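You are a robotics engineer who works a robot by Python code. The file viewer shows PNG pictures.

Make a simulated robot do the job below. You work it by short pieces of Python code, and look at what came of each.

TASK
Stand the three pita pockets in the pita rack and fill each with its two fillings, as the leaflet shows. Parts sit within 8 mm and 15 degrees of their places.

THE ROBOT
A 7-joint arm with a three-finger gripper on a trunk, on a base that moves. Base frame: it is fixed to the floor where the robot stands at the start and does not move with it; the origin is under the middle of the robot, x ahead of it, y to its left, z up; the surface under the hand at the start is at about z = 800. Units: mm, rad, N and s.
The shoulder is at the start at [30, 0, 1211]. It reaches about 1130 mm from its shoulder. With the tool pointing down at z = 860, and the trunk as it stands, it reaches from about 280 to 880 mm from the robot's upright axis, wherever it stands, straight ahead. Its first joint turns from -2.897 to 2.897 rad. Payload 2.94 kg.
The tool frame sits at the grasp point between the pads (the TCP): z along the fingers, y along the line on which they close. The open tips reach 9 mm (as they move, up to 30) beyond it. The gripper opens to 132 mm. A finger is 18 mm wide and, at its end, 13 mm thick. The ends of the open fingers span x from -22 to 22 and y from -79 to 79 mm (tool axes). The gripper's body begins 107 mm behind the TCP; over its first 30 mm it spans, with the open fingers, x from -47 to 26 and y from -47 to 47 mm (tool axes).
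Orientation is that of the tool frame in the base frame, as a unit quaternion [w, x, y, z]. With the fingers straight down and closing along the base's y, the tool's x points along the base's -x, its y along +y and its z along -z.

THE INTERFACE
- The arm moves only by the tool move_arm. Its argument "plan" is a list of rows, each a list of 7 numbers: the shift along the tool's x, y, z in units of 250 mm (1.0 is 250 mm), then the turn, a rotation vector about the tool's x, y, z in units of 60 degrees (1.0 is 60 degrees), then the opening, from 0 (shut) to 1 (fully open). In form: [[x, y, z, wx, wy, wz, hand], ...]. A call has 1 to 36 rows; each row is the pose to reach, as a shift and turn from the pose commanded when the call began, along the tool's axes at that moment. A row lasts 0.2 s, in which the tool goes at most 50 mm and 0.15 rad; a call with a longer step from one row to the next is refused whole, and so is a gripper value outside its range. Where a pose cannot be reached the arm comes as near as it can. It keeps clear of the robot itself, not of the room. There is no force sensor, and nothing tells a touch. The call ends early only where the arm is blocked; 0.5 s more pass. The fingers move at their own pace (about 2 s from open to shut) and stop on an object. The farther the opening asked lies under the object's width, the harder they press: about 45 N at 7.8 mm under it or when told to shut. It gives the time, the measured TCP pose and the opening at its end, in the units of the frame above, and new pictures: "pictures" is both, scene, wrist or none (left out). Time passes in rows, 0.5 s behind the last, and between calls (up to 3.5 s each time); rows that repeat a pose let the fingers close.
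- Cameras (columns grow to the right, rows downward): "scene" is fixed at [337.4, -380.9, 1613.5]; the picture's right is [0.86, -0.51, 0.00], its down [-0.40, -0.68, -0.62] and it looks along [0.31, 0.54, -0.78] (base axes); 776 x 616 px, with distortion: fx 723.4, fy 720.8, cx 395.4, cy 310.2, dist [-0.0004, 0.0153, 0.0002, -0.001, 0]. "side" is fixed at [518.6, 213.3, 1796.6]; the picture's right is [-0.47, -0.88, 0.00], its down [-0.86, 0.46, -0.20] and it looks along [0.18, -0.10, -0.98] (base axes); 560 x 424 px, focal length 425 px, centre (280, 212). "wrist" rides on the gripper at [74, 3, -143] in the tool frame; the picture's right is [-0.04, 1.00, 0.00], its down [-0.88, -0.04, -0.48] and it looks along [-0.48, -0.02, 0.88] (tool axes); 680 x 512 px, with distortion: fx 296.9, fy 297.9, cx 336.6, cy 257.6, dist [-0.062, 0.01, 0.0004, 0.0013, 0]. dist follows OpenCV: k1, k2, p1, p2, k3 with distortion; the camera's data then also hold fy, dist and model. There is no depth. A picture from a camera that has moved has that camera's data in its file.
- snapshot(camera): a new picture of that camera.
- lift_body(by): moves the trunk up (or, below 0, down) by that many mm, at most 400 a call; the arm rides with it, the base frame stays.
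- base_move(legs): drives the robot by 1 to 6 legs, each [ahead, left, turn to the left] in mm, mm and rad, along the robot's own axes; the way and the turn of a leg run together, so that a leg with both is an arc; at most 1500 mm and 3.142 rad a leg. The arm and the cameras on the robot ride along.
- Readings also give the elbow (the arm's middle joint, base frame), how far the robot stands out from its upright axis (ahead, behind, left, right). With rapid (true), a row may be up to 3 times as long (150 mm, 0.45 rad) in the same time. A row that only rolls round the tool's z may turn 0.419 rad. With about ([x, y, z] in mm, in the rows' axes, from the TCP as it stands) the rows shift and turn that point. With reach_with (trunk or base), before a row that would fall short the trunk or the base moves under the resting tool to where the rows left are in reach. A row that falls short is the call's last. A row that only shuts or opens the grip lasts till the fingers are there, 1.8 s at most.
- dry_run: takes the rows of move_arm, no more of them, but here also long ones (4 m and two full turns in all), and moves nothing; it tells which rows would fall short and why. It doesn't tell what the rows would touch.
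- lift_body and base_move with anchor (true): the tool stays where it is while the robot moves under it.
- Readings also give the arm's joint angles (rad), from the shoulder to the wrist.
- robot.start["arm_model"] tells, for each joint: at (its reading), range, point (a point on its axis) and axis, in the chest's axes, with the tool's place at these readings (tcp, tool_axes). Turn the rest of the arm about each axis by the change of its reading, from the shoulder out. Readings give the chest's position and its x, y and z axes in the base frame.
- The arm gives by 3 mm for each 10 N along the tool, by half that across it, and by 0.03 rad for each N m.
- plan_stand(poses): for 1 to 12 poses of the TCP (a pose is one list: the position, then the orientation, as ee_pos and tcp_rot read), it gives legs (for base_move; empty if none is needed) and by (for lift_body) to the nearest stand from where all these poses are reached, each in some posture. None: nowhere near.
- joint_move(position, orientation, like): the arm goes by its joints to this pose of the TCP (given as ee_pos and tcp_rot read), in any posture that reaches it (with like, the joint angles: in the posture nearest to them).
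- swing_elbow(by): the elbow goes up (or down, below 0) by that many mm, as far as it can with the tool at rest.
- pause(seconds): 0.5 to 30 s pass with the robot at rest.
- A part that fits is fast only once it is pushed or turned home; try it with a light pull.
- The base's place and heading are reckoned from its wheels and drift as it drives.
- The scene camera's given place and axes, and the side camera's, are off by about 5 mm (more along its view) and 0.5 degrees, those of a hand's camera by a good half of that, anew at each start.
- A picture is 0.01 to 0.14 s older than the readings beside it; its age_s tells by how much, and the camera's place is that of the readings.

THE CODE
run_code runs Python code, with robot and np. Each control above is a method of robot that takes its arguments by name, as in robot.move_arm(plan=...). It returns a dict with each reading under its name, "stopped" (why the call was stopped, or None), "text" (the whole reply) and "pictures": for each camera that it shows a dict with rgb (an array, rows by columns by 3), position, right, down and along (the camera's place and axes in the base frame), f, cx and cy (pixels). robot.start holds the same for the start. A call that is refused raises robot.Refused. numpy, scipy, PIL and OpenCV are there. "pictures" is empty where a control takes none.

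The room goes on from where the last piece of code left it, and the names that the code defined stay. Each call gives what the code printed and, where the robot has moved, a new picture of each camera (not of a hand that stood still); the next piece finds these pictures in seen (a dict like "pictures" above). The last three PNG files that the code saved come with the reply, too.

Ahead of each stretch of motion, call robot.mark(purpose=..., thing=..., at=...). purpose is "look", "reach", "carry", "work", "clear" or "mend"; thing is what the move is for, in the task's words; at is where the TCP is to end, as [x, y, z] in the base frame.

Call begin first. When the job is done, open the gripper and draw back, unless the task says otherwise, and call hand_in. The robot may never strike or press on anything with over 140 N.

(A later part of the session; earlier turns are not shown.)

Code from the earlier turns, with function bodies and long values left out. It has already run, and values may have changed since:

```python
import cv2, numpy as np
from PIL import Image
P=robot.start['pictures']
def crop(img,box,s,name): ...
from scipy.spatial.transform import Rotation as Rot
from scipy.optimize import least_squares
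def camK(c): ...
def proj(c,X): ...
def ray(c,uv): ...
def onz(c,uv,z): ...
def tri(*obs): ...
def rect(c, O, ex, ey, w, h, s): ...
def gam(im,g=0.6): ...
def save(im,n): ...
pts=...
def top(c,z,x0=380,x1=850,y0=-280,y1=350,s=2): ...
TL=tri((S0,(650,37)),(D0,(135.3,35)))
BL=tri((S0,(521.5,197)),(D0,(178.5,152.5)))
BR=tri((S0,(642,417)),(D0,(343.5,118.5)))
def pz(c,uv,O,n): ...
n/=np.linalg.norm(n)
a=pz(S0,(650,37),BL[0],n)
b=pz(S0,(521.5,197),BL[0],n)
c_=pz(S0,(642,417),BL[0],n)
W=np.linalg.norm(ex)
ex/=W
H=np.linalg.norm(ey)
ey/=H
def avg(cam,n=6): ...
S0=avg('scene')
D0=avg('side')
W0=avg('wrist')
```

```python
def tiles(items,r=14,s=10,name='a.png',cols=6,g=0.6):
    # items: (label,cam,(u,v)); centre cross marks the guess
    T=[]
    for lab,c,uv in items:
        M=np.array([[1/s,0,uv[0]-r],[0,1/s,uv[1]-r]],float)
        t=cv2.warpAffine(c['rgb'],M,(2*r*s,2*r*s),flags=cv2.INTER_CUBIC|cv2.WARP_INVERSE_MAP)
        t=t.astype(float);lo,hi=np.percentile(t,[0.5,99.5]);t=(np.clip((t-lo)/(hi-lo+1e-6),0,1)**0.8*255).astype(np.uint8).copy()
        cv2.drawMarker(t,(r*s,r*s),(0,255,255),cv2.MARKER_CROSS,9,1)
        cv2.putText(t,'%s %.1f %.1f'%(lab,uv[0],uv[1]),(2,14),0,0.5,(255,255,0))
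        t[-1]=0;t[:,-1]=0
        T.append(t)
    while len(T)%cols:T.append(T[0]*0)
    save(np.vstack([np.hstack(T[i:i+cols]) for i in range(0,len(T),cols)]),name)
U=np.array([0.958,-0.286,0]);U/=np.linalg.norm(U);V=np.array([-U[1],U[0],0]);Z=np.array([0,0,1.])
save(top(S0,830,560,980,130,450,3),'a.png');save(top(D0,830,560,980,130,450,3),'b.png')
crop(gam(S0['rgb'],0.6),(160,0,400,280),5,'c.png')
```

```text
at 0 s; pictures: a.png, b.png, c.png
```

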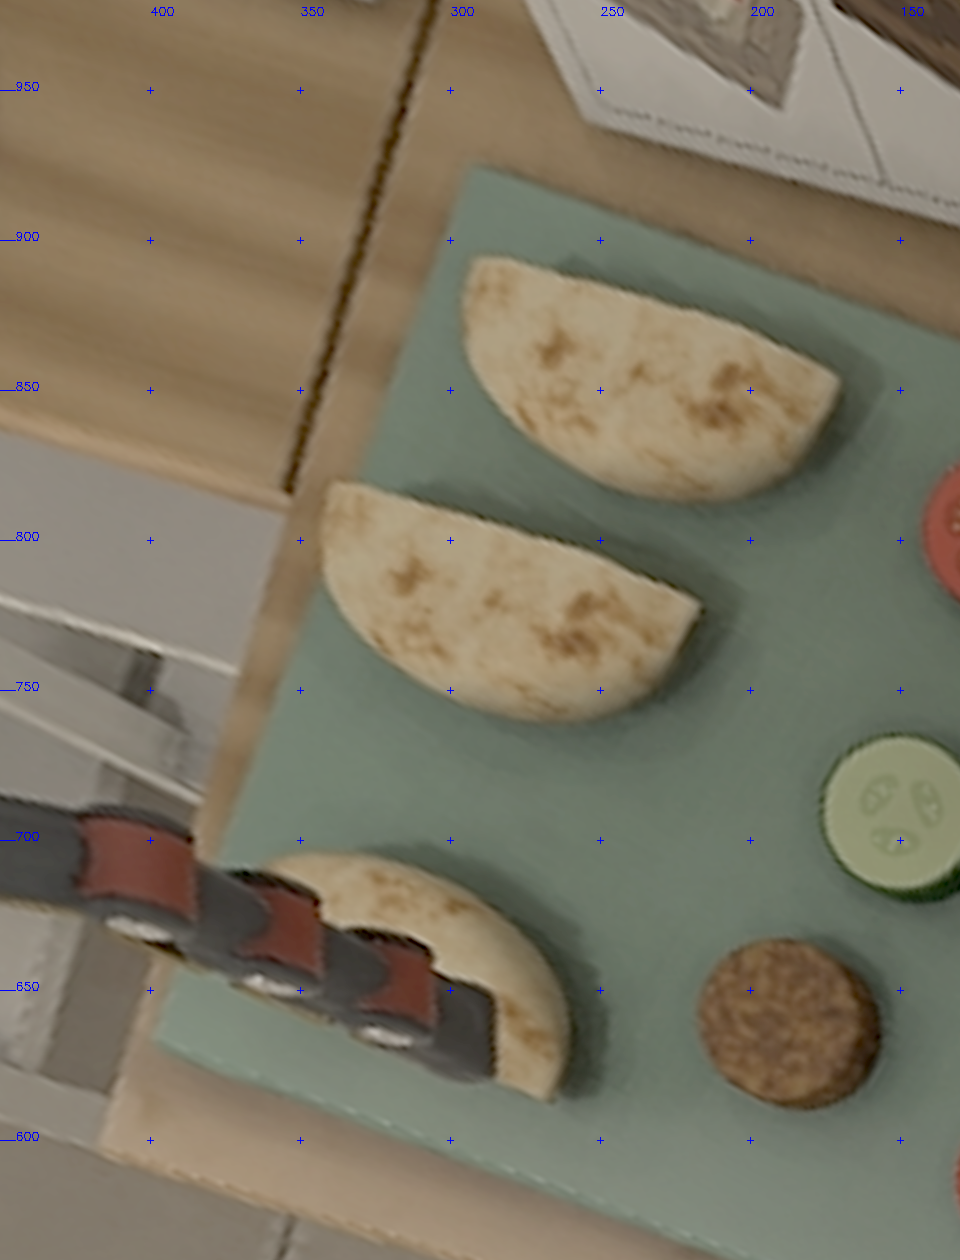

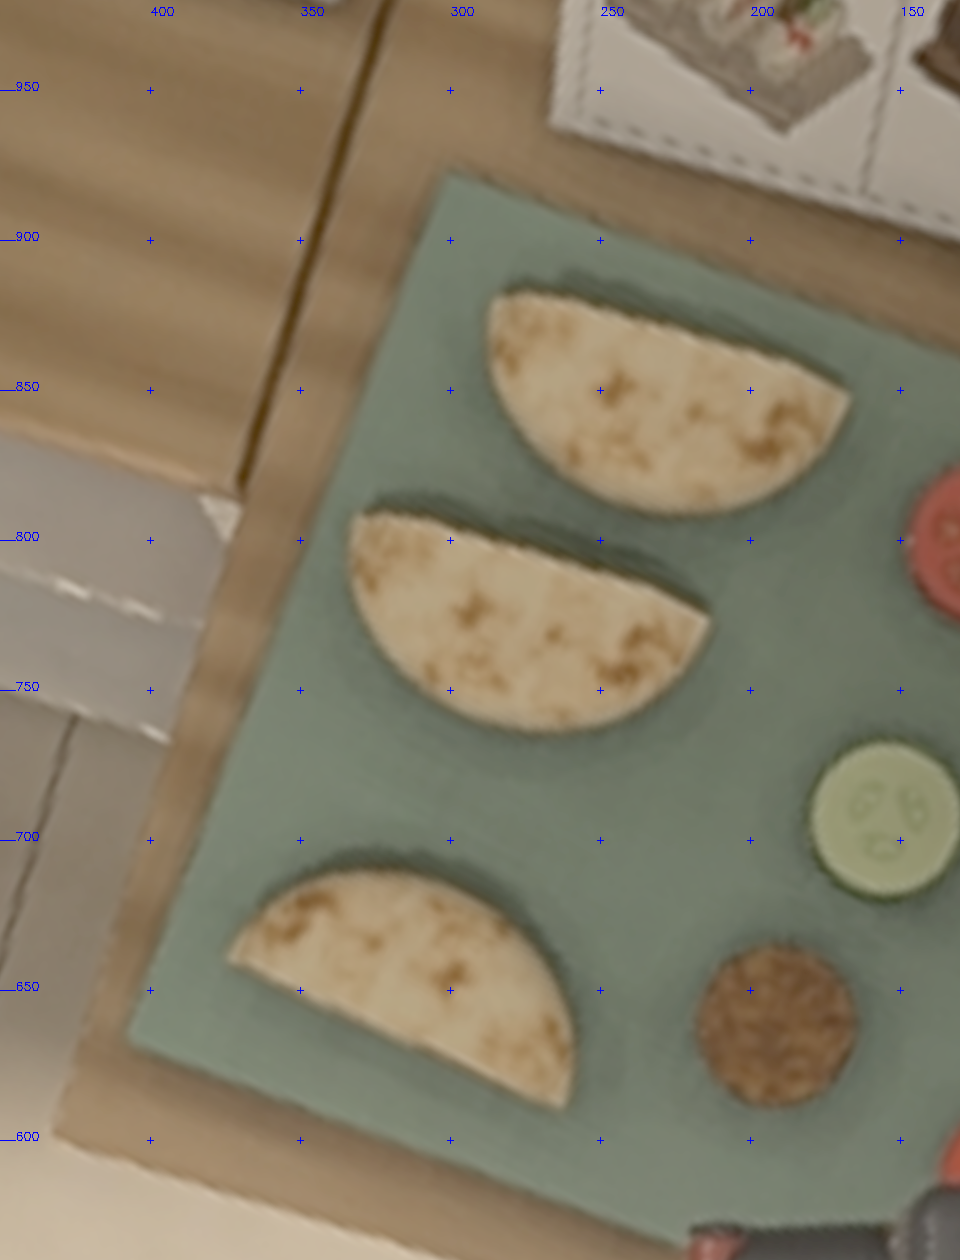

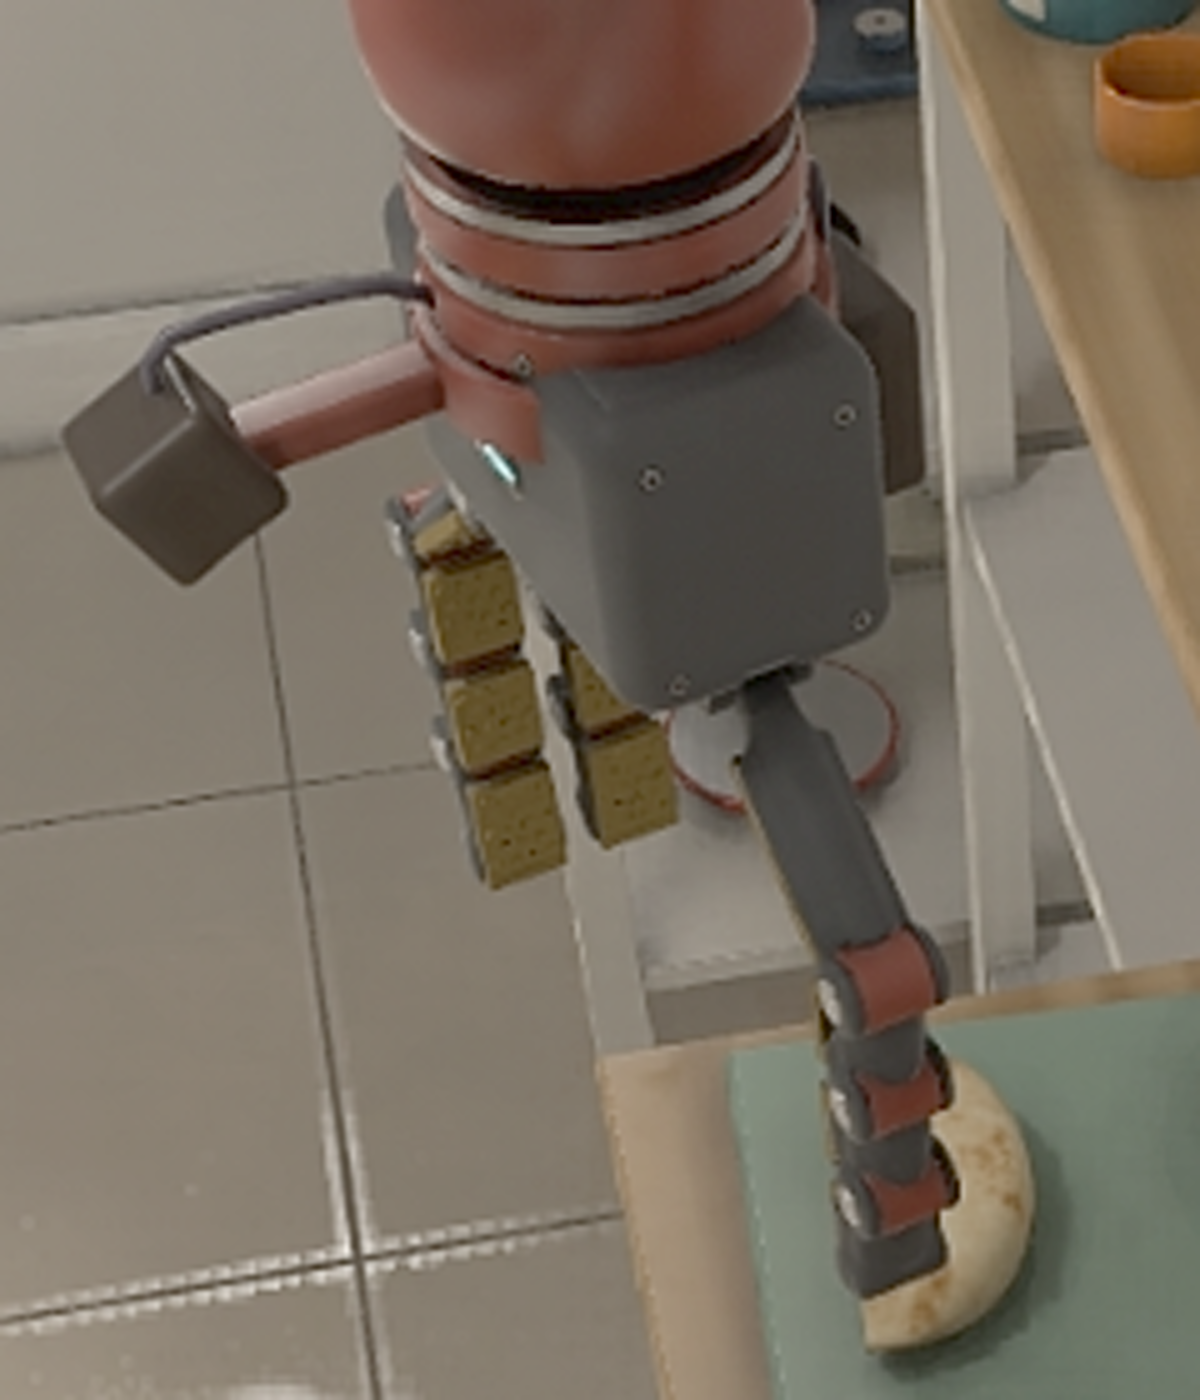

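```python
AM=robot.start['arm_model']
q0=np.array(AM['at']);AP=np.array(AM['point']);AX=np.array(AM['axis']);AX/=np.linalg.norm(AX,axis=1,keepdims=True);RNG=np.array(AM['range'])
Rt0=Rot.from_matrix(np.array(AM['tool_axes']).T).as_matrix();pt0=np.array(AM['tcp'])
def fk(q,pts=False):
    R=np.eye(3);t=np.zeros(3);J=[]
    for i in range(7):
        J.append(R@AP[i]+t)
        Ri=Rot.from_rotvec(AX[i]*(q[i]-q0[i])).as_matrix()
        t=R@(AP[i]-Ri@AP[i])+t;R=R@Ri
    return (R@pt0+t,R@Rt0,np.array(J)) if pts else (R@pt0+t,R@Rt0)
def ik(p,R,chest,qs,w=3):
    def f(q):
        a,b=fk(q);return np.r_[a+chest-p,300*Rot.from_matrix(b@R.T).as_rotvec(),w*(q-qs)]
    r=least_squares(f,np.clip(qs,RNG[:,0]+1e-3,RNG[:,1]-1e-3),bounds=(RNG[:,0],RNG[:,1]))
    return r.x,np.linalg.norm(r.fun[:6])
def q2R(q): return Rot.from_quat([q[1],q[2],q[3],q[0]]).as_matrix()
def R2q(R):
    x,y,z,w=Rot.from_matrix(R).as_quat();return [float(w),float(x),float(y),float(z)]
def hd(a): a=np.radians(a);return np.array([np.cos(a),np.sin(a),0])
def toolR(camdir,lean,roll=0):
    # camdir: heading of tool x when upright; lean: hand leans toward camdir by that many degrees
    x=hd(camdir);z=-Z;y=np.cross(z,x)
    return np.c_[x,y,z]@Rot.from_euler('y',-lean,degrees=True).as_matrix()@Rot.from_euler('z',roll,degrees=True).as_matrix()
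print(toolR(180,30))
# placing from the right: z along +V, x up  == camdir 75, lean -75
print(toolR(75,-75))
def interp(a,b,n):
    (p,R),(p2,R2)=a,b;rv=Rot.from_matrix(R.T@R2).as_rotvec()
    return [(p+(p2-p)*s,R@Rot.from_rotvec(rv*s).as_matrix()) for s in np.linspace(0,1,n+1)[1:]]
def trace(keys,chest,q):
    for (la,a),(lb,b) in zip(keys[:-1],keys[1:]):
        mx=0;m6=0
        for p,R in interp(a,b,6):
            q,e=ik(p,R,chest,q);mx=max(mx,e);m6=max(m6,abs(q[5]))
        J=fk(q,True)[2]+chest
        print('%-8s'%lb,q,'err %.1f max6 %.2f'%(mx,m6),'wrist',J[5].round(),'j4',J[3].round())
    return q
A=np.array
for base in ([140,150],[150,80]):
    ch=A([base[0]+3,base[1]+2,1211.])
    print(base,'clear',451-U[:2]@base-270)
    keys=[('s',(A([527+base[0],126+base[1],1104.]),toolR(180,0))),
    ('p1',(A([637,317,835.]),toolR(156,40))),('mid',(A([620,150,960.]),toolR(115,0))),('L',(A([609,-45,870.]),toolR(75,-50))),
    ('mid',(A([660,100,980.]),toolR(40,-10))),('p2',(A([790,272,830.]),toolR(-16,18))),('mid',(A([660,100,980.]),toolR(40,-10))),('M',(A([593,-103,870.]),toolR(75,-72))),
    ('mid',(A([660,100,980.]),toolR(40,-10))),('p3',(A([864,226,830.]),toolR(-15,12))),('mid',(A([660,100,980.]),toolR(40,-10))),('R',(A([577,-161,870.]),toolR(75,-78))),
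    ('d',(A([802,117,845.]),toolR(75,12))),('R',(A([577,-180,900.]),toolR(75,-78)))]
    trace(keys,ch,q0.copy())
```

```text
[[-0.87  0.    0.5 ]
 [ 0.    1.   -0.  ]
 [-0.5   0.   -0.87]]
[[ 0.07  0.97  0.25]
 [ 0.25 -0.26  0.93]
 [ 0.97  0.   -0.26]]
[140, 150] clear 89.7599249749988
p1       [-0.65 -0.14  1.66  1.23 -1.55  0.6   2.5 ] err 0.1 max6 0.67 wrist [ 480.  387. 1040.] j4 [ 322.  267. 1405.]
mid      [-0.    0.06  0.76  1.79 -0.    0.54  1.14] err 0.1 max6 0.54 wrist [ 620.  150. 1228.] j4 [ 371.  149. 1559.]
L        [0.79 0.55 0.84 1.33 0.82 1.13 0.4 ] err 0.0 max6 1.13 wrist [ 556. -243. 1042.] j4 [ 410.  -97. 1402.]
mid      [0.17 0.15 0.57 1.87 0.3  0.45 2.  ] err 0.1 max6 0.98 wrist [ 624.   70. 1244.] j4 [ 377.  112. 1574.]
p2       [-0.05  1.13 -0.18  1.66  0.43  0.77  3.  ] err 86.3 max6 0.77 wrist [ 822.  181. 1073.] j4 [ 575.  169. 1406.]
mid      [ 0.17  0.55 -0.15  2.28  0.36  0.38  1.94] err 50.5 max6 0.76 wrist [ 624.   70. 1244.] j4 [ 405.  108. 1594.]
M        [ 0.95  1.24 -0.05  1.6   0.83  1.48  0.27] err 0.1 max6 1.48 wrist [ 527. -349.  953.] j4 [ 421. -204. 1327.]
mid      [ 0.17  0.53 -0.12  2.26  0.36  0.38  1.94] err 0.1 max6 1.25 wrist [ 624.   70. 1244.] j4 [ 405.  108. 1594.]
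p3       [ 0.01  1.19 -0.18  1.47  0.34  0.8   3.  ] err 84.0 max6 0.80 wrist [ 875.  144. 1082.] j4 [ 587.  146. 1381.]
mid      [ 0.17  0.53 -0.12  2.27  0.36  0.38  1.94] err 45.9 max6 0.78 wrist [ 624.   70. 1244.] j4 [ 405.  108. 1594.]
R        [ 1.03  1.34 -0.04  1.39  0.78  1.67  0.32] err 0.1 max6 1.67 wrist [ 509. -414.  926.] j4 [ 397. -231. 1281.]
d        [-0.03  1.   -0.07  1.64 -0.34  0.65  2.14] err 0.1 max6 1.36 wrist [ 816.  171. 1107.] j4 [ 560.  162. 1433.]
R        [ 1.04  1.29 -0.01  1.36  0.78  1.72  0.35] err 0.1 max6 1.72 wrist [ 509. -433.  956.] j4 [ 390. -231. 1298.]
[150, 80] clear 60.153410825250546
p1       [-0.8  -0.07  1.66  1.09 -1.33  0.67  2.39] err 0.1 max6 0.67 wrist [ 480.  387. 1040.] j4 [ 323.  228. 1390.]
mid      [-0.16 -0.16  1.08  1.58 -0.    0.64  1.29] err 0.0 max6 0.64 wrist [ 620.  150. 1228.] j4 [ 344.  106. 1535.]
L        [0.71 0.26 1.26 1.18 0.87 1.11 0.45] err 0.0 max6 1.11 wrist [ 556. -243. 1042.] j4 [ 393. -105. 1398.]
mid      [ 0.02 -0.04  0.85  1.74  0.25  0.48  2.21] err 0.1 max6 0.97 wrist [ 624.   70. 1244.] j4 [ 357.   75. 1561.]
p2       [-0.14  1.12 -0.18  1.7   0.53  0.71  3.  ] err 96.4 max6 0.71 wrist [ 813.  171. 1069.] j4 [ 579.  137. 1410.]
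mid      [ 0.02  0.53 -0.15  2.33  0.35  0.33  2.09] err 62.9 max6 0.71 wrist [ 624.   70. 1244.] j4 [ 410.   74. 1599.]
M        [0.89 1.06 0.22 1.64 0.9  1.39 0.19] err 0.2 max6 1.39 wrist [ 527. -349.  953.] j4 [ 443. -248. 1346.]
mid      [ 0.02  0.45 -0.    2.25  0.35  0.33  2.09] err 0.2 max6 1.17 wrist [ 624.   70. 1244.] j4 [ 408.   74. 1598.]
p3       [-0.08  1.17 -0.18  1.54  0.44  0.73  3.  ] err 95.3 max6 0.73 wrist [ 865.  133. 1077.] j4 [ 592.  112. 1389.]
mid      [ 0.02  0.51 -0.12  2.31  0.35  0.33  2.09] err 59.2 max6 0.72 wrist [ 624.   70. 1244.] j4 [ 410.   74. 1599.]
R        [0.98 1.14 0.23 1.46 0.82 1.56 0.23] err 0.2 max6 1.56 wrist [ 509. -414.  926.] j4 [ 417. -279. 1307.]
d        [-0.14  0.91  0.12  1.55 -0.31  0.68  2.23] err 0.1 max6 1.27 wrist [ 816.  171. 1107.] j4 [ 562.  134. 1433.]
R        [1.   1.04 0.35 1.38 0.81 1.62 0.28] err 0.1 max6 1.62 wrist [ 509. -433.  956.] j4 [ 405. -274. 1325.]
at 0 s; pictures: none, as the robot has not moved
```

```python
for base in ([130,140],[150,120]):
    ch=A([base[0]+3,base[1]+2,1211.])
    print(base,'clear',451-U[:2]@base-270)
    keys=[('s',(A([527+base[0],126+base[1],1104.]),toolR(180,0))),
    ('p1',(A([642,315,838.]),toolR(156,30))),('mid',(A([620,100,960.]),toolR(115,-10))),('R',(A([577,-161,855.]),toolR(75,-60))),
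    ('mid',(A([660,0,980.]),toolR(120,-30))),('p3',(A([860,228,836.]),toolR(165,-25))),('mid',(A([700,50,980.]),toolR(120,20))),('M',(A([593,-103,855.]),toolR(75,65))),
    ('mid',(A([700,50,980.]),toolR(120,20))),('p2',(A([785,274,836.]),toolR(164,-32))),('mid',(A([660,100,980.]),toolR(120,15))),('L',(A([609,-45,855.]),toolR(75,58))),
    ('d',(A([637,188,845.]),toolR(75,12))),('L',(A([600,-70,890.]),toolR(75,-78))),('d',(A([582,103,845.]),toolR(75,8))),('R',(A([570,-190,890.]),toolR(75,-80)))]
    trace(keys,ch,q0.copy())
poses=[list(map(float,p))+R2q(R) for l,(p,R) in keys[1:] if l!='mid']
r=robot.plan_stand(poses=poses);print(r)
```

```text
[130, 140] clear 96.48140386304976
p1       [-0.57 -0.15  1.64  1.15 -1.16  0.47  2.04] err 0.1 max6 0.70 wrist [ 520.  369. 1070.] j4 [ 320.  243. 1411.]
mid      [ 0.17 -0.02  1.    1.51  0.2   0.77  0.81] err 0.1 max6 0.77 wrist [ 640.   58. 1224.] j4 [ 359.  105. 1526.]
R        [0.97 0.79 0.85 0.94 0.72 1.45 0.43] err 0.0 max6 1.45 wrist [ 517. -385.  989.] j4 [ 371. -173. 1315.]
mid      [0.42 0.34 0.86 1.14 0.31 1.26 0.46] err 0.0 max6 1.41 wrist [ 727. -116. 1212.] j4 [ 428.   17. 1467.]
p3       [-0.07  1.22  0.4   0.46  0.14  1.49  0.29] err 0.0 max6 1.49 wrist [ 969.  199. 1079.] j4 [ 588.  171. 1241.]
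mid      [ 0.02 -0.09  1.13  1.39 -0.54  0.61  1.46] err 0.0 max6 1.23 wrist [ 654.  129. 1232.] j4 [ 350.  135. 1514.]
M        [ 0.02  0.37  1.46  0.88 -1.17  1.28  2.7 ] err 0.0 max6 1.28 wrist [656. 132. 968.] j4 [ 443.  135. 1325.]
mid      [ 0.02 -0.09  1.13  1.39 -0.54  0.61  1.46] err 0.0 max6 1.15 wrist [ 654.  129. 1232.] j4 [ 350.  135. 1514.]
p2       [-0.12  1.04  0.56  0.63  0.21  1.45  0.32] err 0.0 max6 1.45 wrist [ 921.  235. 1063.] j4 [ 570.  191. 1280.]
mid      [-0.04 -0.15  1.1   1.5  -0.41  0.61  1.42] err 0.0 max6 1.23 wrist [ 625.  160. 1239.] j4 [ 330.  147. 1529.]
L        [-0.07  0.34  1.39  0.95 -1.03  1.21  2.67] err 0.0 max6 1.21 wrist [668. 174. 997.] j4 [ 446.  159. 1348.]
d        [-0.2   0.07  1.35  1.14 -0.29  0.7   2.27] err 0.0 max6 1.13 wrist [ 651.  242. 1107.] j4 [ 395.  188. 1429.]
L        [0.89 0.67 1.3  0.58 0.92 1.72 0.48] err 0.1 max6 1.72 wrist [ 532. -323.  946.] j4 [ 364. -117. 1264.]
d        [ 0.   -0.24  1.6   1.2  -0.24  0.62  2.02] err 0.1 max6 1.47 wrist [ 592.  139. 1110.] j4 [ 333.  139. 1434.]
R        [1.04 0.95 1.02 0.43 0.84 1.91 0.53] err 0.1 max6 1.91 wrist [ 502. -445.  937.] j4 [ 346. -181. 1216.]
[150, 120] clear 71.59592845609916
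p1       [-0.63 -0.16  1.63  1.18 -1.15  0.49  2.09] err 0.1 max6 0.70 wrist [ 520.  369. 1070.] j4 [ 332.  233. 1414.]
mid      [ 0.13 -0.07  1.01  1.57  0.22  0.74  0.83] err 0.1 max6 0.74 wrist [ 640.   58. 1224.] j4 [ 365.   94. 1533.]
R        [0.98 0.72 0.91 1.   0.72 1.42 0.39] err 0.0 max6 1.42 wrist [ 517. -385.  989.] j4 [ 382. -186. 1327.]
mid      [0.41 0.26 0.9  1.21 0.32 1.22 0.46] err 0.0 max6 1.37 wrist [ 727. -116. 1212.] j4 [ 435.    9. 1479.]
p3       [-0.1   1.12  0.49  0.53  0.15  1.42  0.31] err 0.0 max6 1.42 wrist [ 969.  199. 1079.] j4 [ 599.  162. 1263.]
mid      [-0.02 -0.16  1.17  1.43 -0.55  0.61  1.51] err 0.0 max6 1.19 wrist [ 654.  129. 1232.] j4 [ 354.  123. 1518.]
M        [-0.02  0.31  1.51  0.91 -1.14  1.28  2.73] err 0.0 max6 1.28 wrist [656. 132. 968.] j4 [ 453.  126. 1330.]
mid      [-0.02 -0.15  1.16  1.43 -0.55  0.61  1.51] err 0.0 max6 1.16 wrist [ 654.  129. 1232.] j4 [ 354.  123. 1518.]
p2       [-0.15  0.97  0.62  0.67  0.23  1.4   0.34] err 0.0 max6 1.40 wrist [ 921.  235. 1063.] j4 [ 580.  182. 1293.]
mid      [-0.09 -0.21  1.14  1.53 -0.42  0.62  1.47] err 0.0 max6 1.20 wrist [ 625.  160. 1239.] j4 [ 333.  133. 1532.]
L        [-0.11  0.29  1.43  0.98 -1.    1.22  2.7 ] err 0.0 max6 1.22 wrist [668. 174. 997.] j4 [ 455.  150. 1353.]
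d        [-0.25  0.02  1.39  1.16 -0.29  0.7   2.32] err 0.0 max6 1.13 wrist [ 651.  242. 1107.] j4 [ 401.  177. 1432.]
L        [0.9  0.59 1.37 0.63 0.91 1.7  0.44] err 0.1 max6 1.70 wrist [ 532. -323.  946.] j4 [ 374. -127. 1275.]
d        [-0.05 -0.29  1.61  1.27 -0.24  0.6   2.08] err 0.1 max6 1.45 wrist [ 592.  139. 1110.] j4 [ 341.  127. 1441.]
R        [1.05 0.86 1.1  0.5  0.81 1.87 0.48] err 0.1 max6 1.87 wrist [ 502. -445.  937.] j4 [ 357. -193. 1233.]
{'stopped': None, 'text': 'legs: [[225.0, 150.0, 0.0]]\nby: 0.0', 'legs': [[225.0, 150.0, 0.0]], 'by': 0.0, 'pictures': {}}
at 0 s; pictures: scene, wrist, side
```

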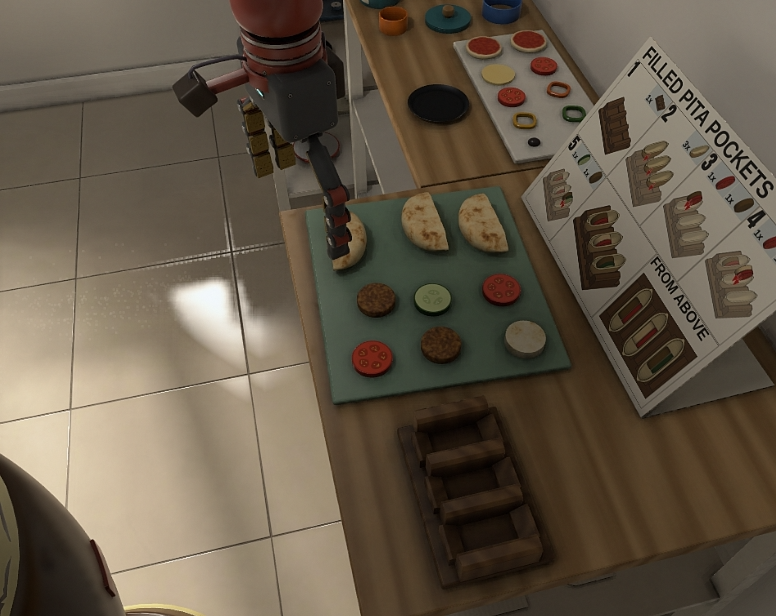

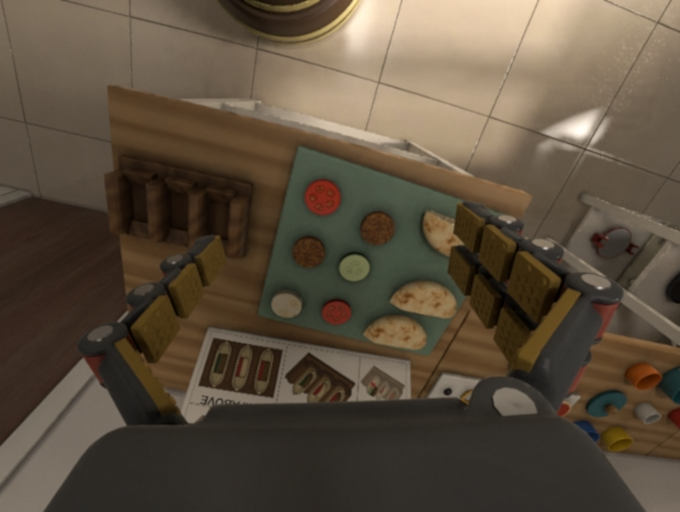

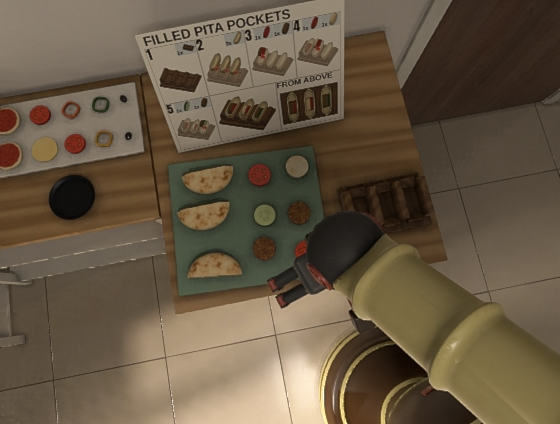

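```python
last=robot.start
def cur(): return A(last['ee_pos'],float),q2R(last['tcp_rot'])
def rows_of(poses,hands,p0=None,R0=None):
    if p0 is None:p0,R0=cur()
    out=[];prev=np.zeros(3)
    for (p,R),h in zip(poses,hands):
        rv=Rot.from_matrix(R0.T@R).as_rotvec();n=np.linalg.norm(rv)
        if n>1e-6:
            alt=rv*(n-2*np.pi)/n
            if np.linalg.norm(alt-prev)<np.linalg.norm(rv-prev):rv=alt
        prev=rv
        out.append([float(x) for x in np.r_[R0.T@(p-p0)/250,rv/(np.pi/3),h]])
    return out
for base in ([150,130],[170,130]):
    b=A(base+[0.])
    ks=[k for l,k in keys[1:12]]
    r=robot.dry_run(plan=rows_of([(p-b,R) for p,R in ks[:8]],[1]*8));print(base,r['text'])
    ks=[k for l,k in keys[12:]]
    r=robot.dry_run(plan=rows_of([(p-b,R) for p,R in ks],[1]*len(ks)));print(base,r['text'])
```

```text
[150, 130] every row is in reach
[150, 130] every row is in reach
[170, 130] every row is in reach
[170, 130] every row is in reach
at 0 s; pictures: scene, wrist, side
```

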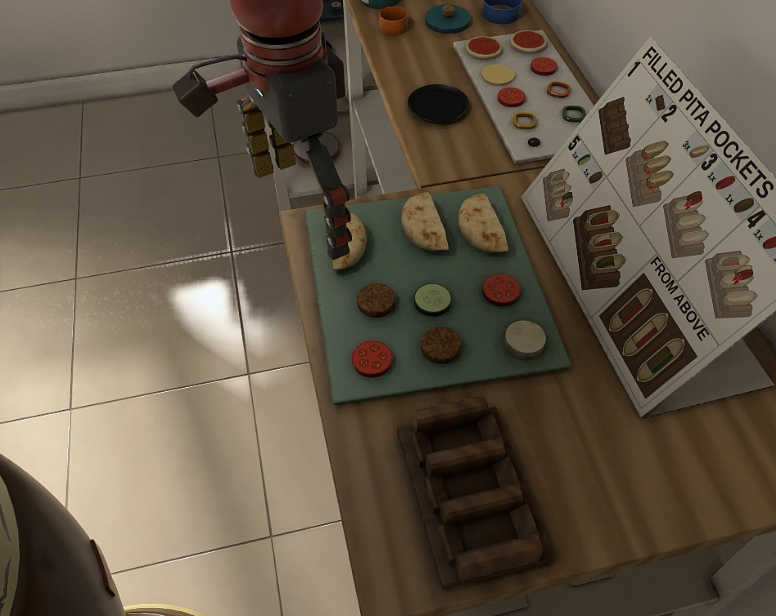

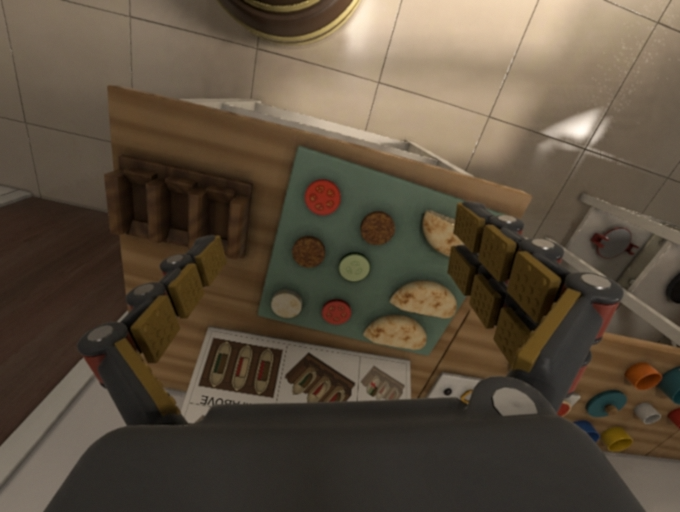

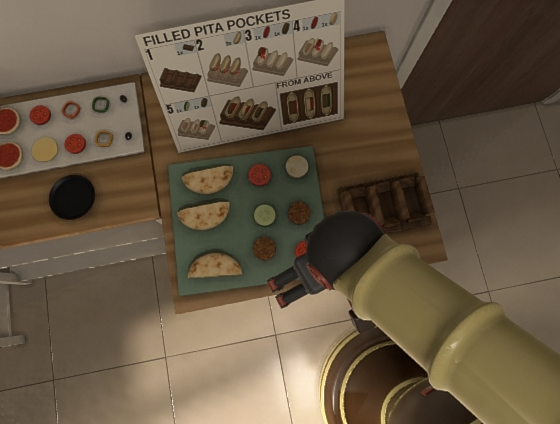

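```python
robot.mark(purpose='reach',thing='pita pocket',at=[682,256,1104])
last=robot.base_move(legs=[[155,130,0]]);print(last['text'])
LOG=[]
def look(n=4,cams=('wrist','scene','side')):
    d={c:avg(c,n) for c in cams};d['p'],d['R']=cur();d['gap']=last['finger_gap'];d['q']=last['joint angles'];LOG.append(d);return d
L1=look()
for c in ('wrist','scene','side'):print(c,L1[c]['position'],L1[c]['along'])
```

```text
time_s: 2.0
ee_pos: [682.5, 256.0, 1106.0]
tcp_rot: [0.0, 0.0, 1.0, 0.0]
finger_gap: 132.0
joint angles: [-0.244, 0.031, 0.522, 1.696, 0.0, 0.89, 0.246]
elbow: [346.1, 170.5, 1600.2]
trunk travel left (down, up): [-275.0, 265.0]
robot x, y, heading: [153.8, 131.5, -0.003]
stands out: [585.0, 288.0, 275.0, 270.0]
chest position: [161.4, 131.8, 1211.5]
chest axes: [[1.0, 0.0008, -0.0028], [-0.0008, 1.0, -0.0011], [0.0028, 0.0011, 1.0]]
wrist [ 610.   258.8 1248.4] [ 0.48 -0.02 -0.88]
scene [ 337.4 -380.9 1613.5] [ 0.31  0.54 -0.78]
side [ 518.6  213.3 1796.6] [ 0.18 -0.1  -0.98]
at 2 s; pictures: scene, wrist, side
```

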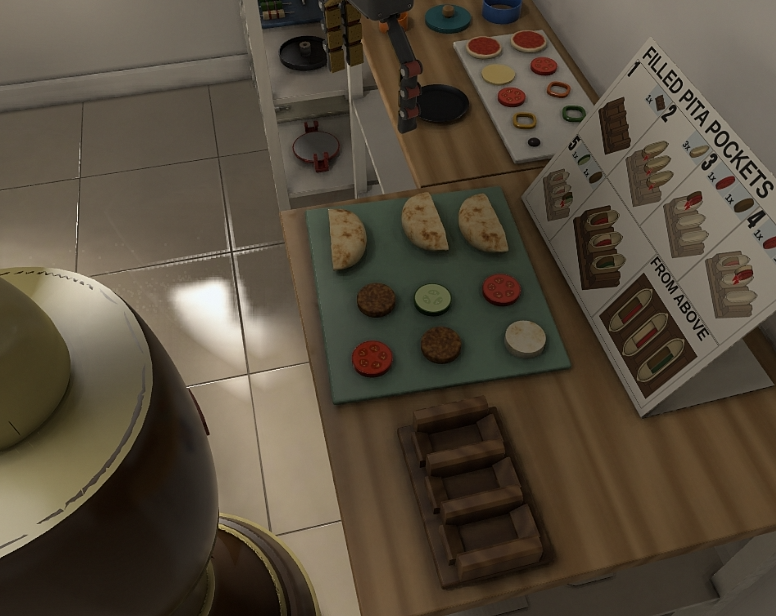

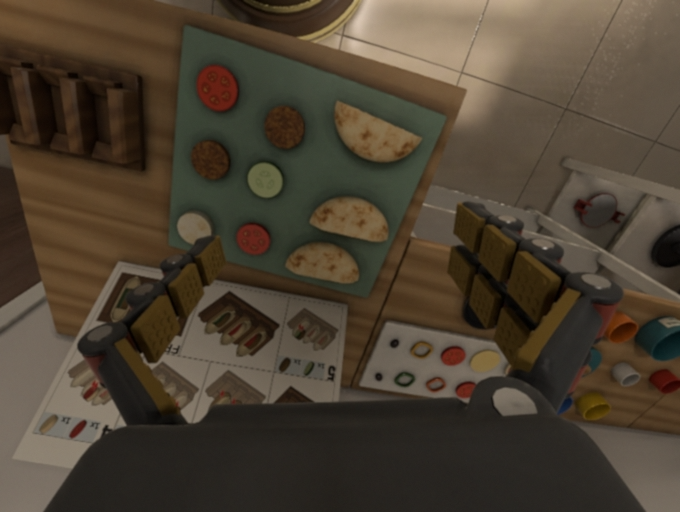

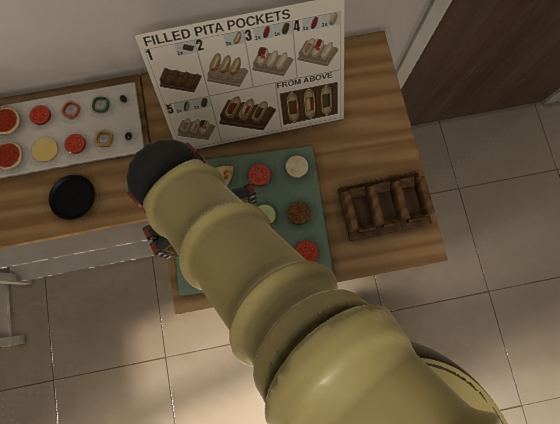

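```python
L0={'wrist':W0,'scene':S0,'side':D0,'p':A(robot.start['ee_pos'],float),'R':q2R(robot.start['tcp_rot']),'gap':132}
LOG.insert(0,L0)
def tipP(gap,zt): 
    g=gap/2;return A([[22,g,zt],[4,g,zt],[-4,g,zt],[-22,g,zt],[9,-g,zt],[-9,-g,zt]],float)
it=[]
for L,c in ((L1,'wrist'),(L0,'scene'),(L1,'scene')):
    uv=proj(L[c],L['p']+tipP(132,9)@L['R'].T)
    it+=[(c[:2]+str(i),L[c],u) for i,u in enumerate(uv)]
tiles(it,r=14,s=10)
for L in LOG:
    K,d,R,p=camK(L['wrist']);print(L['R'].T@(p-L['p']),(R@L['R']).round(4).tolist(), L['p'],R2q(L['R']))
print(last['ee_pos'],last['tcp_rot'])
```

```text
[  73.09    3.51 -142.56] [[-0.0437, 0.999, -0.0012], [-0.8788, -0.039, -0.4756], [-0.4752, -0.0197, 0.8796]] [ 527.4  126.  1104.2] [-0.0009999990000015002, 0.0, 0.9999990000015, -0.0009999990000015002]
[  72.5    2.8 -142.4] [[-0.043, 0.9991, 0.0012], [-0.8786, -0.0373, -0.4761], [-0.4756, -0.0215, 0.8794]] [ 682.5  256.  1106. ] [0.0, 0.0, 1.0, 0.0]
[682.5, 256.0, 1106.0] [0.0, 0.0, 1.0, 0.0]
at 2 s; pictures: a.png
```

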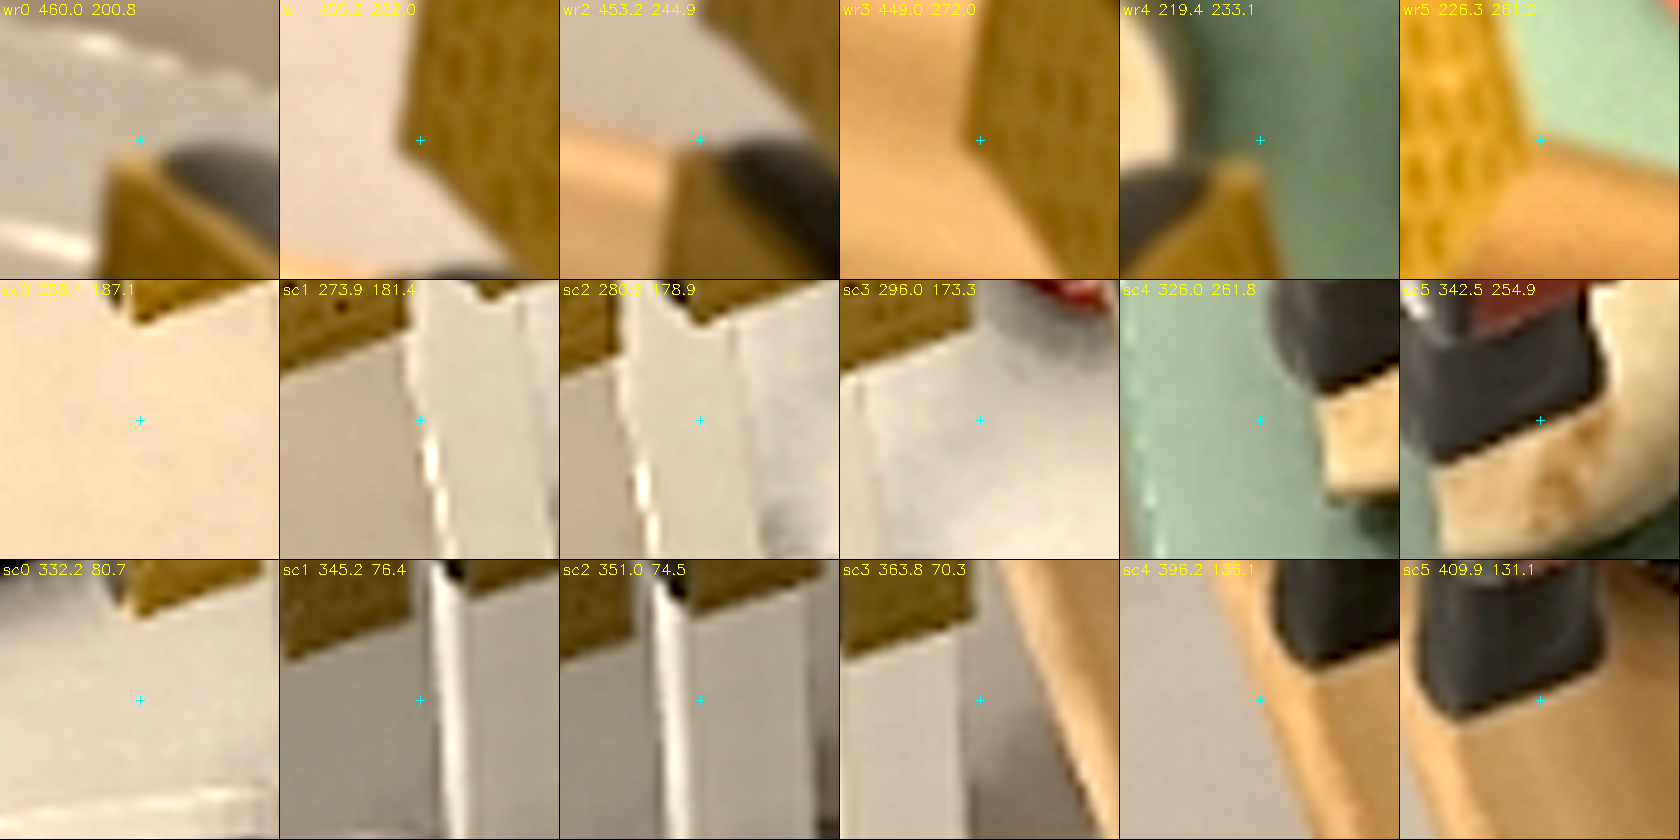

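```python
from scipy.ndimage import map_coordinates, gaussian_filter1d
from scipy.spatial import ConvexHull
MR=np.mean([camK(L['wrist'])[2]@L['R'] for L in LOG],0);u_,_,vt=np.linalg.svd(MR);MR=u_@vt   # nominal cam<-tool
MP=A([73.3,3.1,-142.6])
def adj(c,d):   # d: shift (cam axes, mm) and turn (cam axes, rad)
    K,ds,R,p=camK(c);R2=Rot.from_rotvec(d[3:]).as_matrix()@R
    o=dict(c);o['right'],o['down'],o['along']=R2;o['position']=p+R.T@d[:3];return o
def odo(c,o):
    Rz=Rot.from_rotvec([0,0,o[2]]).as_matrix();c=dict(c)
    for k in('right','down','along'):c[k]=Rz@c[k]
    c['position']=Rz@c['position']+[o[0],o[1],0];return c
def toolpose(c):
    K,d,R,p=camK(c);Rt=R.T@MR;return p-Rt@MP,Rt
def edges(c,uv,nrm,w=4,score=None,minq=4):
    img=c['rgb'].astype(float);s=np.arange(-w-1.5,w+1.51,0.25)
    tg=np.c_[-nrm[:,1],nrm[:,0]]
    pr=0
    for o in(-.7,0,.7):
        X=uv[:,None]+s[None,:,None]*nrm[:,None]+o*tg[:,None]
        pr=pr+np.stack([map_coordinates(img[...,k],[X[...,1],X[...,0]],order=1,mode='nearest') for k in range(3)],-1)/3
    if score is None:g=np.linalg.norm(gaussian_filter1d(pr,2.5,axis=1,order=1),axis=-1)*4
    else:g=gaussian_filter1d(score(pr),2.5,axis=1,order=1)*4
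    g[:,:5]=g[:,5:6]*.999;g[:,-5:]=g[:,-6:-5]*.999
    i=g.argmax(1);n=np.arange(len(uv));ok=(i>5)&(i<len(s)-6)&(g[n,i]>minq)
    i=np.clip(i,1,len(s)-2);a,b,cc=g[n,i-1],g[n,i],g[n,i+1];off=s[i]+0.25*0.5*(a-cc)/np.minimum(a-2*b+cc,-1e-9)
    H,W=img.shape[:2];ok&=(uv[:,0]>6)&(uv[:,0]<W-6)&(uv[:,1]>6)&(uv[:,1]<H-6)
    return uv+off[:,None]*nrm,ok
par={'scene':np.zeros(6),'side':np.zeros(6),'wrist':np.zeros(6),'odo':np.zeros(3),'board':A([721.,187,np.radians(-19.5),315,353]),'zb':A([810.]),'zt':A([9.]),
 'tom1':A([584.,102,27,9]),'pat1':A([638.,190,27,15]),'cuc':A([708.,152,27,9]),'pat2':A([675.,78,27,15]),'tom2':A([802.,117,27,9]),'chee':A([777.,29,27,15])}
s6=A([3,3,3,.006,.006,.006])
pri={'scene':(np.zeros(6),A([5,5,8,.009,.009,.009])),'side':(np.zeros(6),A([5,5,8,.009,.009,.009])),'wrist':(np.zeros(6),s6),'odo':(np.zeros(3),A([3,3,.005])),'zt':(A([9.]),A([.5]))}
DISCS=['tom1','pat1','cuc','pat2','tom2','chee']
def CAM(i,name,P_=None):
    P_=P_ or par;c=LOG[i][name]
    if name=='wrist':
        if i==0:c=odo(c,P_['odo'])
        if 'j%d'%i in P_:c=adj(c,P_['j%d'%i])
    return adj(c,P_[name])
def TP(i,P_=None):
    P_=P_ or par;c=LOG[i]['wrist']
    if i==0:c=odo(c,P_['odo'])
    if 'j%d'%i in P_:c=adj(c,P_['j%d'%i])
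    return toolpose(c)
def disc_pts(P_,k,ang,top):
    x,y,r,t=P_[k];return np.c_[x+r*np.cos(ang),y+r*np.sin(ang),P_['zb'][0]+t*top]
def board_pts(P_,ab):
    x,y,a,w,h=P_['board'];e1=A([np.cos(a),np.sin(a),0]);e2=A([-e1[1],e1[0],0])
    return A([x,y,P_['zb'][0]])+ab[:,:1]*e1*w/2+ab[:,1:2]*e2*h/2
PTS=[] # (i,cam,fn(P)->Nx3,uv,sigma)
def finger_obs(i,cam,idx,uv,sg=0.6):
    def fn(P_):
        p,R=TP(i,P_);return p+tipP(132,P_['zt'][0])[idx]@R.T
    PTS.append((i,cam,fn,A(uv,float),sg))
finger_obs(1,'wrist',[0,1,2,3,4,5],[(457.2,202.4),(453,233),(450.6,245.5),(447.3,272.5),(219,235.5),(225.5,263.2)])
finger_obs(0,'scene',[0,1,2,3],[(257.7,177.6),(272.9,171.9),(280.7,169.5),(295.5,163.8)])
finger_obs(1,'scene',[0,1,2,3],[(331.8,72.6),(344.5,68.2),(350.3,66.1),(363.2,62.1)])
EDG=[]
def solve(free=None,loss='soft_l1'):
    ks=free or list(par);x0=np.concatenate([par[k] for k in ks])
    def un(x):
        P_=dict(par);j=0
        for k in ks:n=len(par[k]);P_[k]=x[j:j+n];j+=n
        return P_
    def f(x):
        P_=un(x);r=[];C={}
        for i,cam,fn,uv,sg in PTS:
            c=C.get((i,cam)) or C.setdefault((i,cam),CAM(i,cam,P_));r.append(((proj(c,fn(P_))-uv)/sg).ravel())
        for i,cam,fn,uv,nr,sg in EDG:
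            c=C.get((i,cam)) or C.setdefault((i,cam),CAM(i,cam,P_));r.append(((proj(c,fn(P_))-uv)*nr).sum(1)/sg)
        for k in ks:
            if k in pri:r.append((P_[k]-pri[k][0])/pri[k][1])
        return np.concatenate(r)
    r=least_squares(f,x0,loss=loss,x_scale='jac',max_nfev=25);par.update(un(r.x));return np.sqrt(np.mean(r.fun**2))
# rough start from points
rough={'tom1':[(372,356),None,(322,197),(216,88)],'pat1':[(376,297),(264,248),(377,227),(284,127)],'cuc':[(433,297),(264.5,215),(354.5,267.5),(265,180)],'pat2':[(441,342),(299,212),(308.5,251.5),(209.5,160)],'tom2':[(502,288),(259.5,174),(337,312.5),(253,240)],'chee':[(525.5,337),(297,166.5),(286.5,305),(193,229)]}
n0=len(PTS)
for k,v in rough.items():
    for (i,cam),u in zip(((1,'scene'),(0,'side'),(0,'wrist'),(1,'wrist')),v):
        if u:PTS.append((i,cam,lambda P_,k=k:A([[P_[k][0],P_[k][1],P_['zb'][0]+P_[k][3]]]),A([u],float),1.))
for ab,v in {(-1,-1):[(333,401),None,(298,147),(185,25)],(1,-1):[(570,365),(313,146),(258,315),(168,244)],(1,1):[(500,187),(168,165),(428,355),(367,296)],(-1,1):[(306,208),(180,294),None,(446,116)]}.items():
    for (i,cam),u in zip(((1,'scene'),(0,'side'),(0,'wrist'),(1,'wrist')),v):
        if u:PTS.append((i,cam,lambda P_,ab=ab:board_pts(P_,A([ab],float)),A([u],float),1.5))
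for k in DISCS:pri[k]=(par[k].copy(),A([50,50,2,2]))
print(solve())
for k,v in par.items():print(k,v if k not in('scene','side','wrist') else np.r_[v[:3],v[3:]*1000])
```

```text
0.37097154267339555
scene [3.13 1.1  1.85 8.77 1.51 1.24]
side [ 0.82 -0.7  -5.53 -2.61 -1.48  0.63]
wrist [ 0.23 -0.87 -0.74  4.12 -0.65 -5.71]
odo [ 2.08  1.23 -0.  ]
board [725.34 186.97  -0.35 317.67 357.89]
zb [803.49]
zt [9.01]
tom1 [587.7  103.65  27.     9.85]
pat1 [640.47 187.    27.    14.27]
cuc [712.05 149.58  27.     9.4 ]
pat2 [677.54  75.02  27.    14.2 ]
tom2 [807.38 114.37  27.     9.  ]
chee [780.62  24.08  27.    15.13]
at 2 s; pictures: none, as the robot has not moved
```

```python
notgreen=lambda pr:-(pr[...,0]-pr[...,1])*2   # rises from part out onto the board
def occl(i,cam,uv):
    # mask of the hand in a wrist picture
    if cam!='wrist':return np.zeros(len(uv),bool)
    return uv[:,1]>372
def disc_edges(i,cam,k,w=3,sg=0.5,keep=None):
    c=CAM(i,cam);ang=np.linspace(0,2*np.pi,36,endpoint=False)
    x,y,r,t=par[k];v=c['position'][:2]-[x,y];dist=np.linalg.norm(v)
    facing=(np.cos(ang)*v[0]+np.sin(ang)*v[1])>r   # side wall seen: outline is the lower rim
    top=(~facing).astype(float)
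    fn=lambda P_,a=ang,tp=top:disc_pts(P_,k,a,tp)
    uv=proj(c,fn(par));t2=proj(c,disc_pts(par,k,ang+.01,top))-uv;nr=np.c_[t2[:,1],-t2[:,0]];nr/=np.linalg.norm(nr,axis=1,keepdims=True)
    nr*=np.sign(((uv-uv.mean(0))*nr).sum(1))[:,None]
    if k=='cuc':
        top=np.ones_like(top);uv=proj(c,disc_pts(par,k,ang,top));e,ok=edges(c,uv,nr,w,lambda pr:-pr[...,0])
    else:e,ok=edges(c,uv,nr,w,notgreen,2)
    ok&=~occl(i,cam,uv)
    if keep is not None:ok&=keep(uv)
    if ok.sum()>5:EDG.append((i,cam,lambda P_,a=ang[ok],tp=top[ok]:disc_pts(P_,k,a,tp),e[ok],nr[ok],sg))
def board_edges(i,cam,w=3,keep=None,sg=0.6):
    c=CAM(i,cam);s=np.linspace(-.93,.93,16);o=np.ones_like(s)
    for ab,dd in((np.c_[-o,s],(0,1)),(np.c_[o,s],(0,1)),(np.c_[s,-o],(1,0)),(np.c_[s,o],(1,0))):
        X=board_pts(par,ab);out=X.mean(0)-board_pts(par,np.zeros((1,2)))[0]
        low=float((c['position']-X.mean(0))[:2]@out[:2]>0)
        fn=lambda P_,ab=ab,low=low:board_pts(P_,ab)-low*P_['tb'][0]*Z
        uv=proj(c,fn(par));t2=proj(c,fn(par,ab+.01*A(dd)))-uv;nr=np.c_[t2[:,1],-t2[:,0]];nr/=np.linalg.norm(nr,axis=1,keepdims=True)
        nr*=np.sign(((proj(c,fn(par)+out*.01)-uv)*nr).sum(1))[:,None]
        e,ok=edges(c,uv,nr,w,lambda pr:(pr[...,0]-pr[...,1])*2,3);ok&=~occl(i,cam,uv)
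        if keep is not None:ok&=keep(uv)
        if ok.sum()>2:EDG.append((i,cam,lambda P_,ab=ab[ok],low=low:board_pts(P_,ab)-low*P_['tb'][0]*Z,e[ok],nr[ok],sg))
par['tb']=A([6.]);pri['tb']=(A([6.]),A([3.]))
for k in DISCS:pri[k]=(par[k].copy(),A([50,50,3,3]))
del PTS[n0:]
def handmask(uv): return ~(((uv[:,0]<230)&(uv[:,1]>230))|((uv[:,0]>440)&(uv[:,1]>197)))
for it_ in range(2):
    EDG.clear()
    for i,cam in((1,'scene'),(0,'side'),(0,'wrist'),(1,'wrist')):
        kp=handmask if cam=='wrist' else (lambda uv:~((uv[:,0]>262)&(uv[:,1]>262)|((uv[:,0]>300)&(uv[:,1]>208)))) if cam=='side' else None
        for k in DISCS:
            if not(cam=='side' and k=='tom1'):disc_edges(i,cam,k,keep=kp)
        board_edges(i,cam,keep=kp)
    print(solve())
def show():
    for k,v in par.items():print(k,v if len(v)!=6 else np.r_[v[:3],v[3:]*1000])
show()
def overlay(c,box,s,curves=(),dots=(),g=0.65,name='a.png'):
    x0,y0,x1,y1=box;im=cv2.resize(gam(c['rgb'],g)[y0:y1,x0:x1],None,fx=s,fy=s,interpolation=cv2.INTER_CUBIC)
    T=lambda uv:((np.asarray(uv)-[x0,y0]+.5)*s-.5)
    for X in curves:cv2.polylines(im,[(T(proj(c,X))*16).astype(np.int32)],False,(0,255,255),1,cv2.LINE_AA,4)
    for uv in dots:
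        for u in T(uv):cv2.circle(im,tuple((u*16).astype(int)),24,(255,0,255),-1,cv2.LINE_AA,4)
    if name:save(im,name)
    return im
an=np.linspace(0,2*np.pi,50)
def discs_c(ks=DISCS):return [disc_pts(par,k,an,np.ones(50)*t) for k in ks for t in(1,)]
overlay(CAM(1,'scene'),(295,180,580,410),5,discs_c(),[e[3] for e in EDG if e[:2]==(1,'scene')],name='a.png')
overlay(CAM(1,'wrist'),(160,15,460,305),4,discs_c(),[e[3] for e in EDG if e[:2]==(1,'wrist')],name='b.png');
```

```text
0.593723445564262
0.7763490614281873
scene [ 2.07  4.51 13.11  0.79  0.82  0.49]
side [ 0.76 -0.32  5.58 -2.31 -1.94  0.51]
wrist [ 0.56 -0.76 -1.12  3.55  0.9  -4.54]
odo [4.44 1.45 0.  ]
board [722.62 187.24  -0.35 314.63 353.03]
zb [814.17]
zt [8.96]
tom1 [588.13 105.41  25.93   6.65]
pat1 [640.59 187.44  26.22  10.79]
cuc [710.1  150.14  25.07   6.2 ]
pat2 [676.66  76.5   26.01  11.03]
tom2 [803.41 115.88  25.66   7.69]
chee [778.36  27.29  26.81  12.27]
tb [11.65]
at 2 s; pictures: a.png, b.png
```

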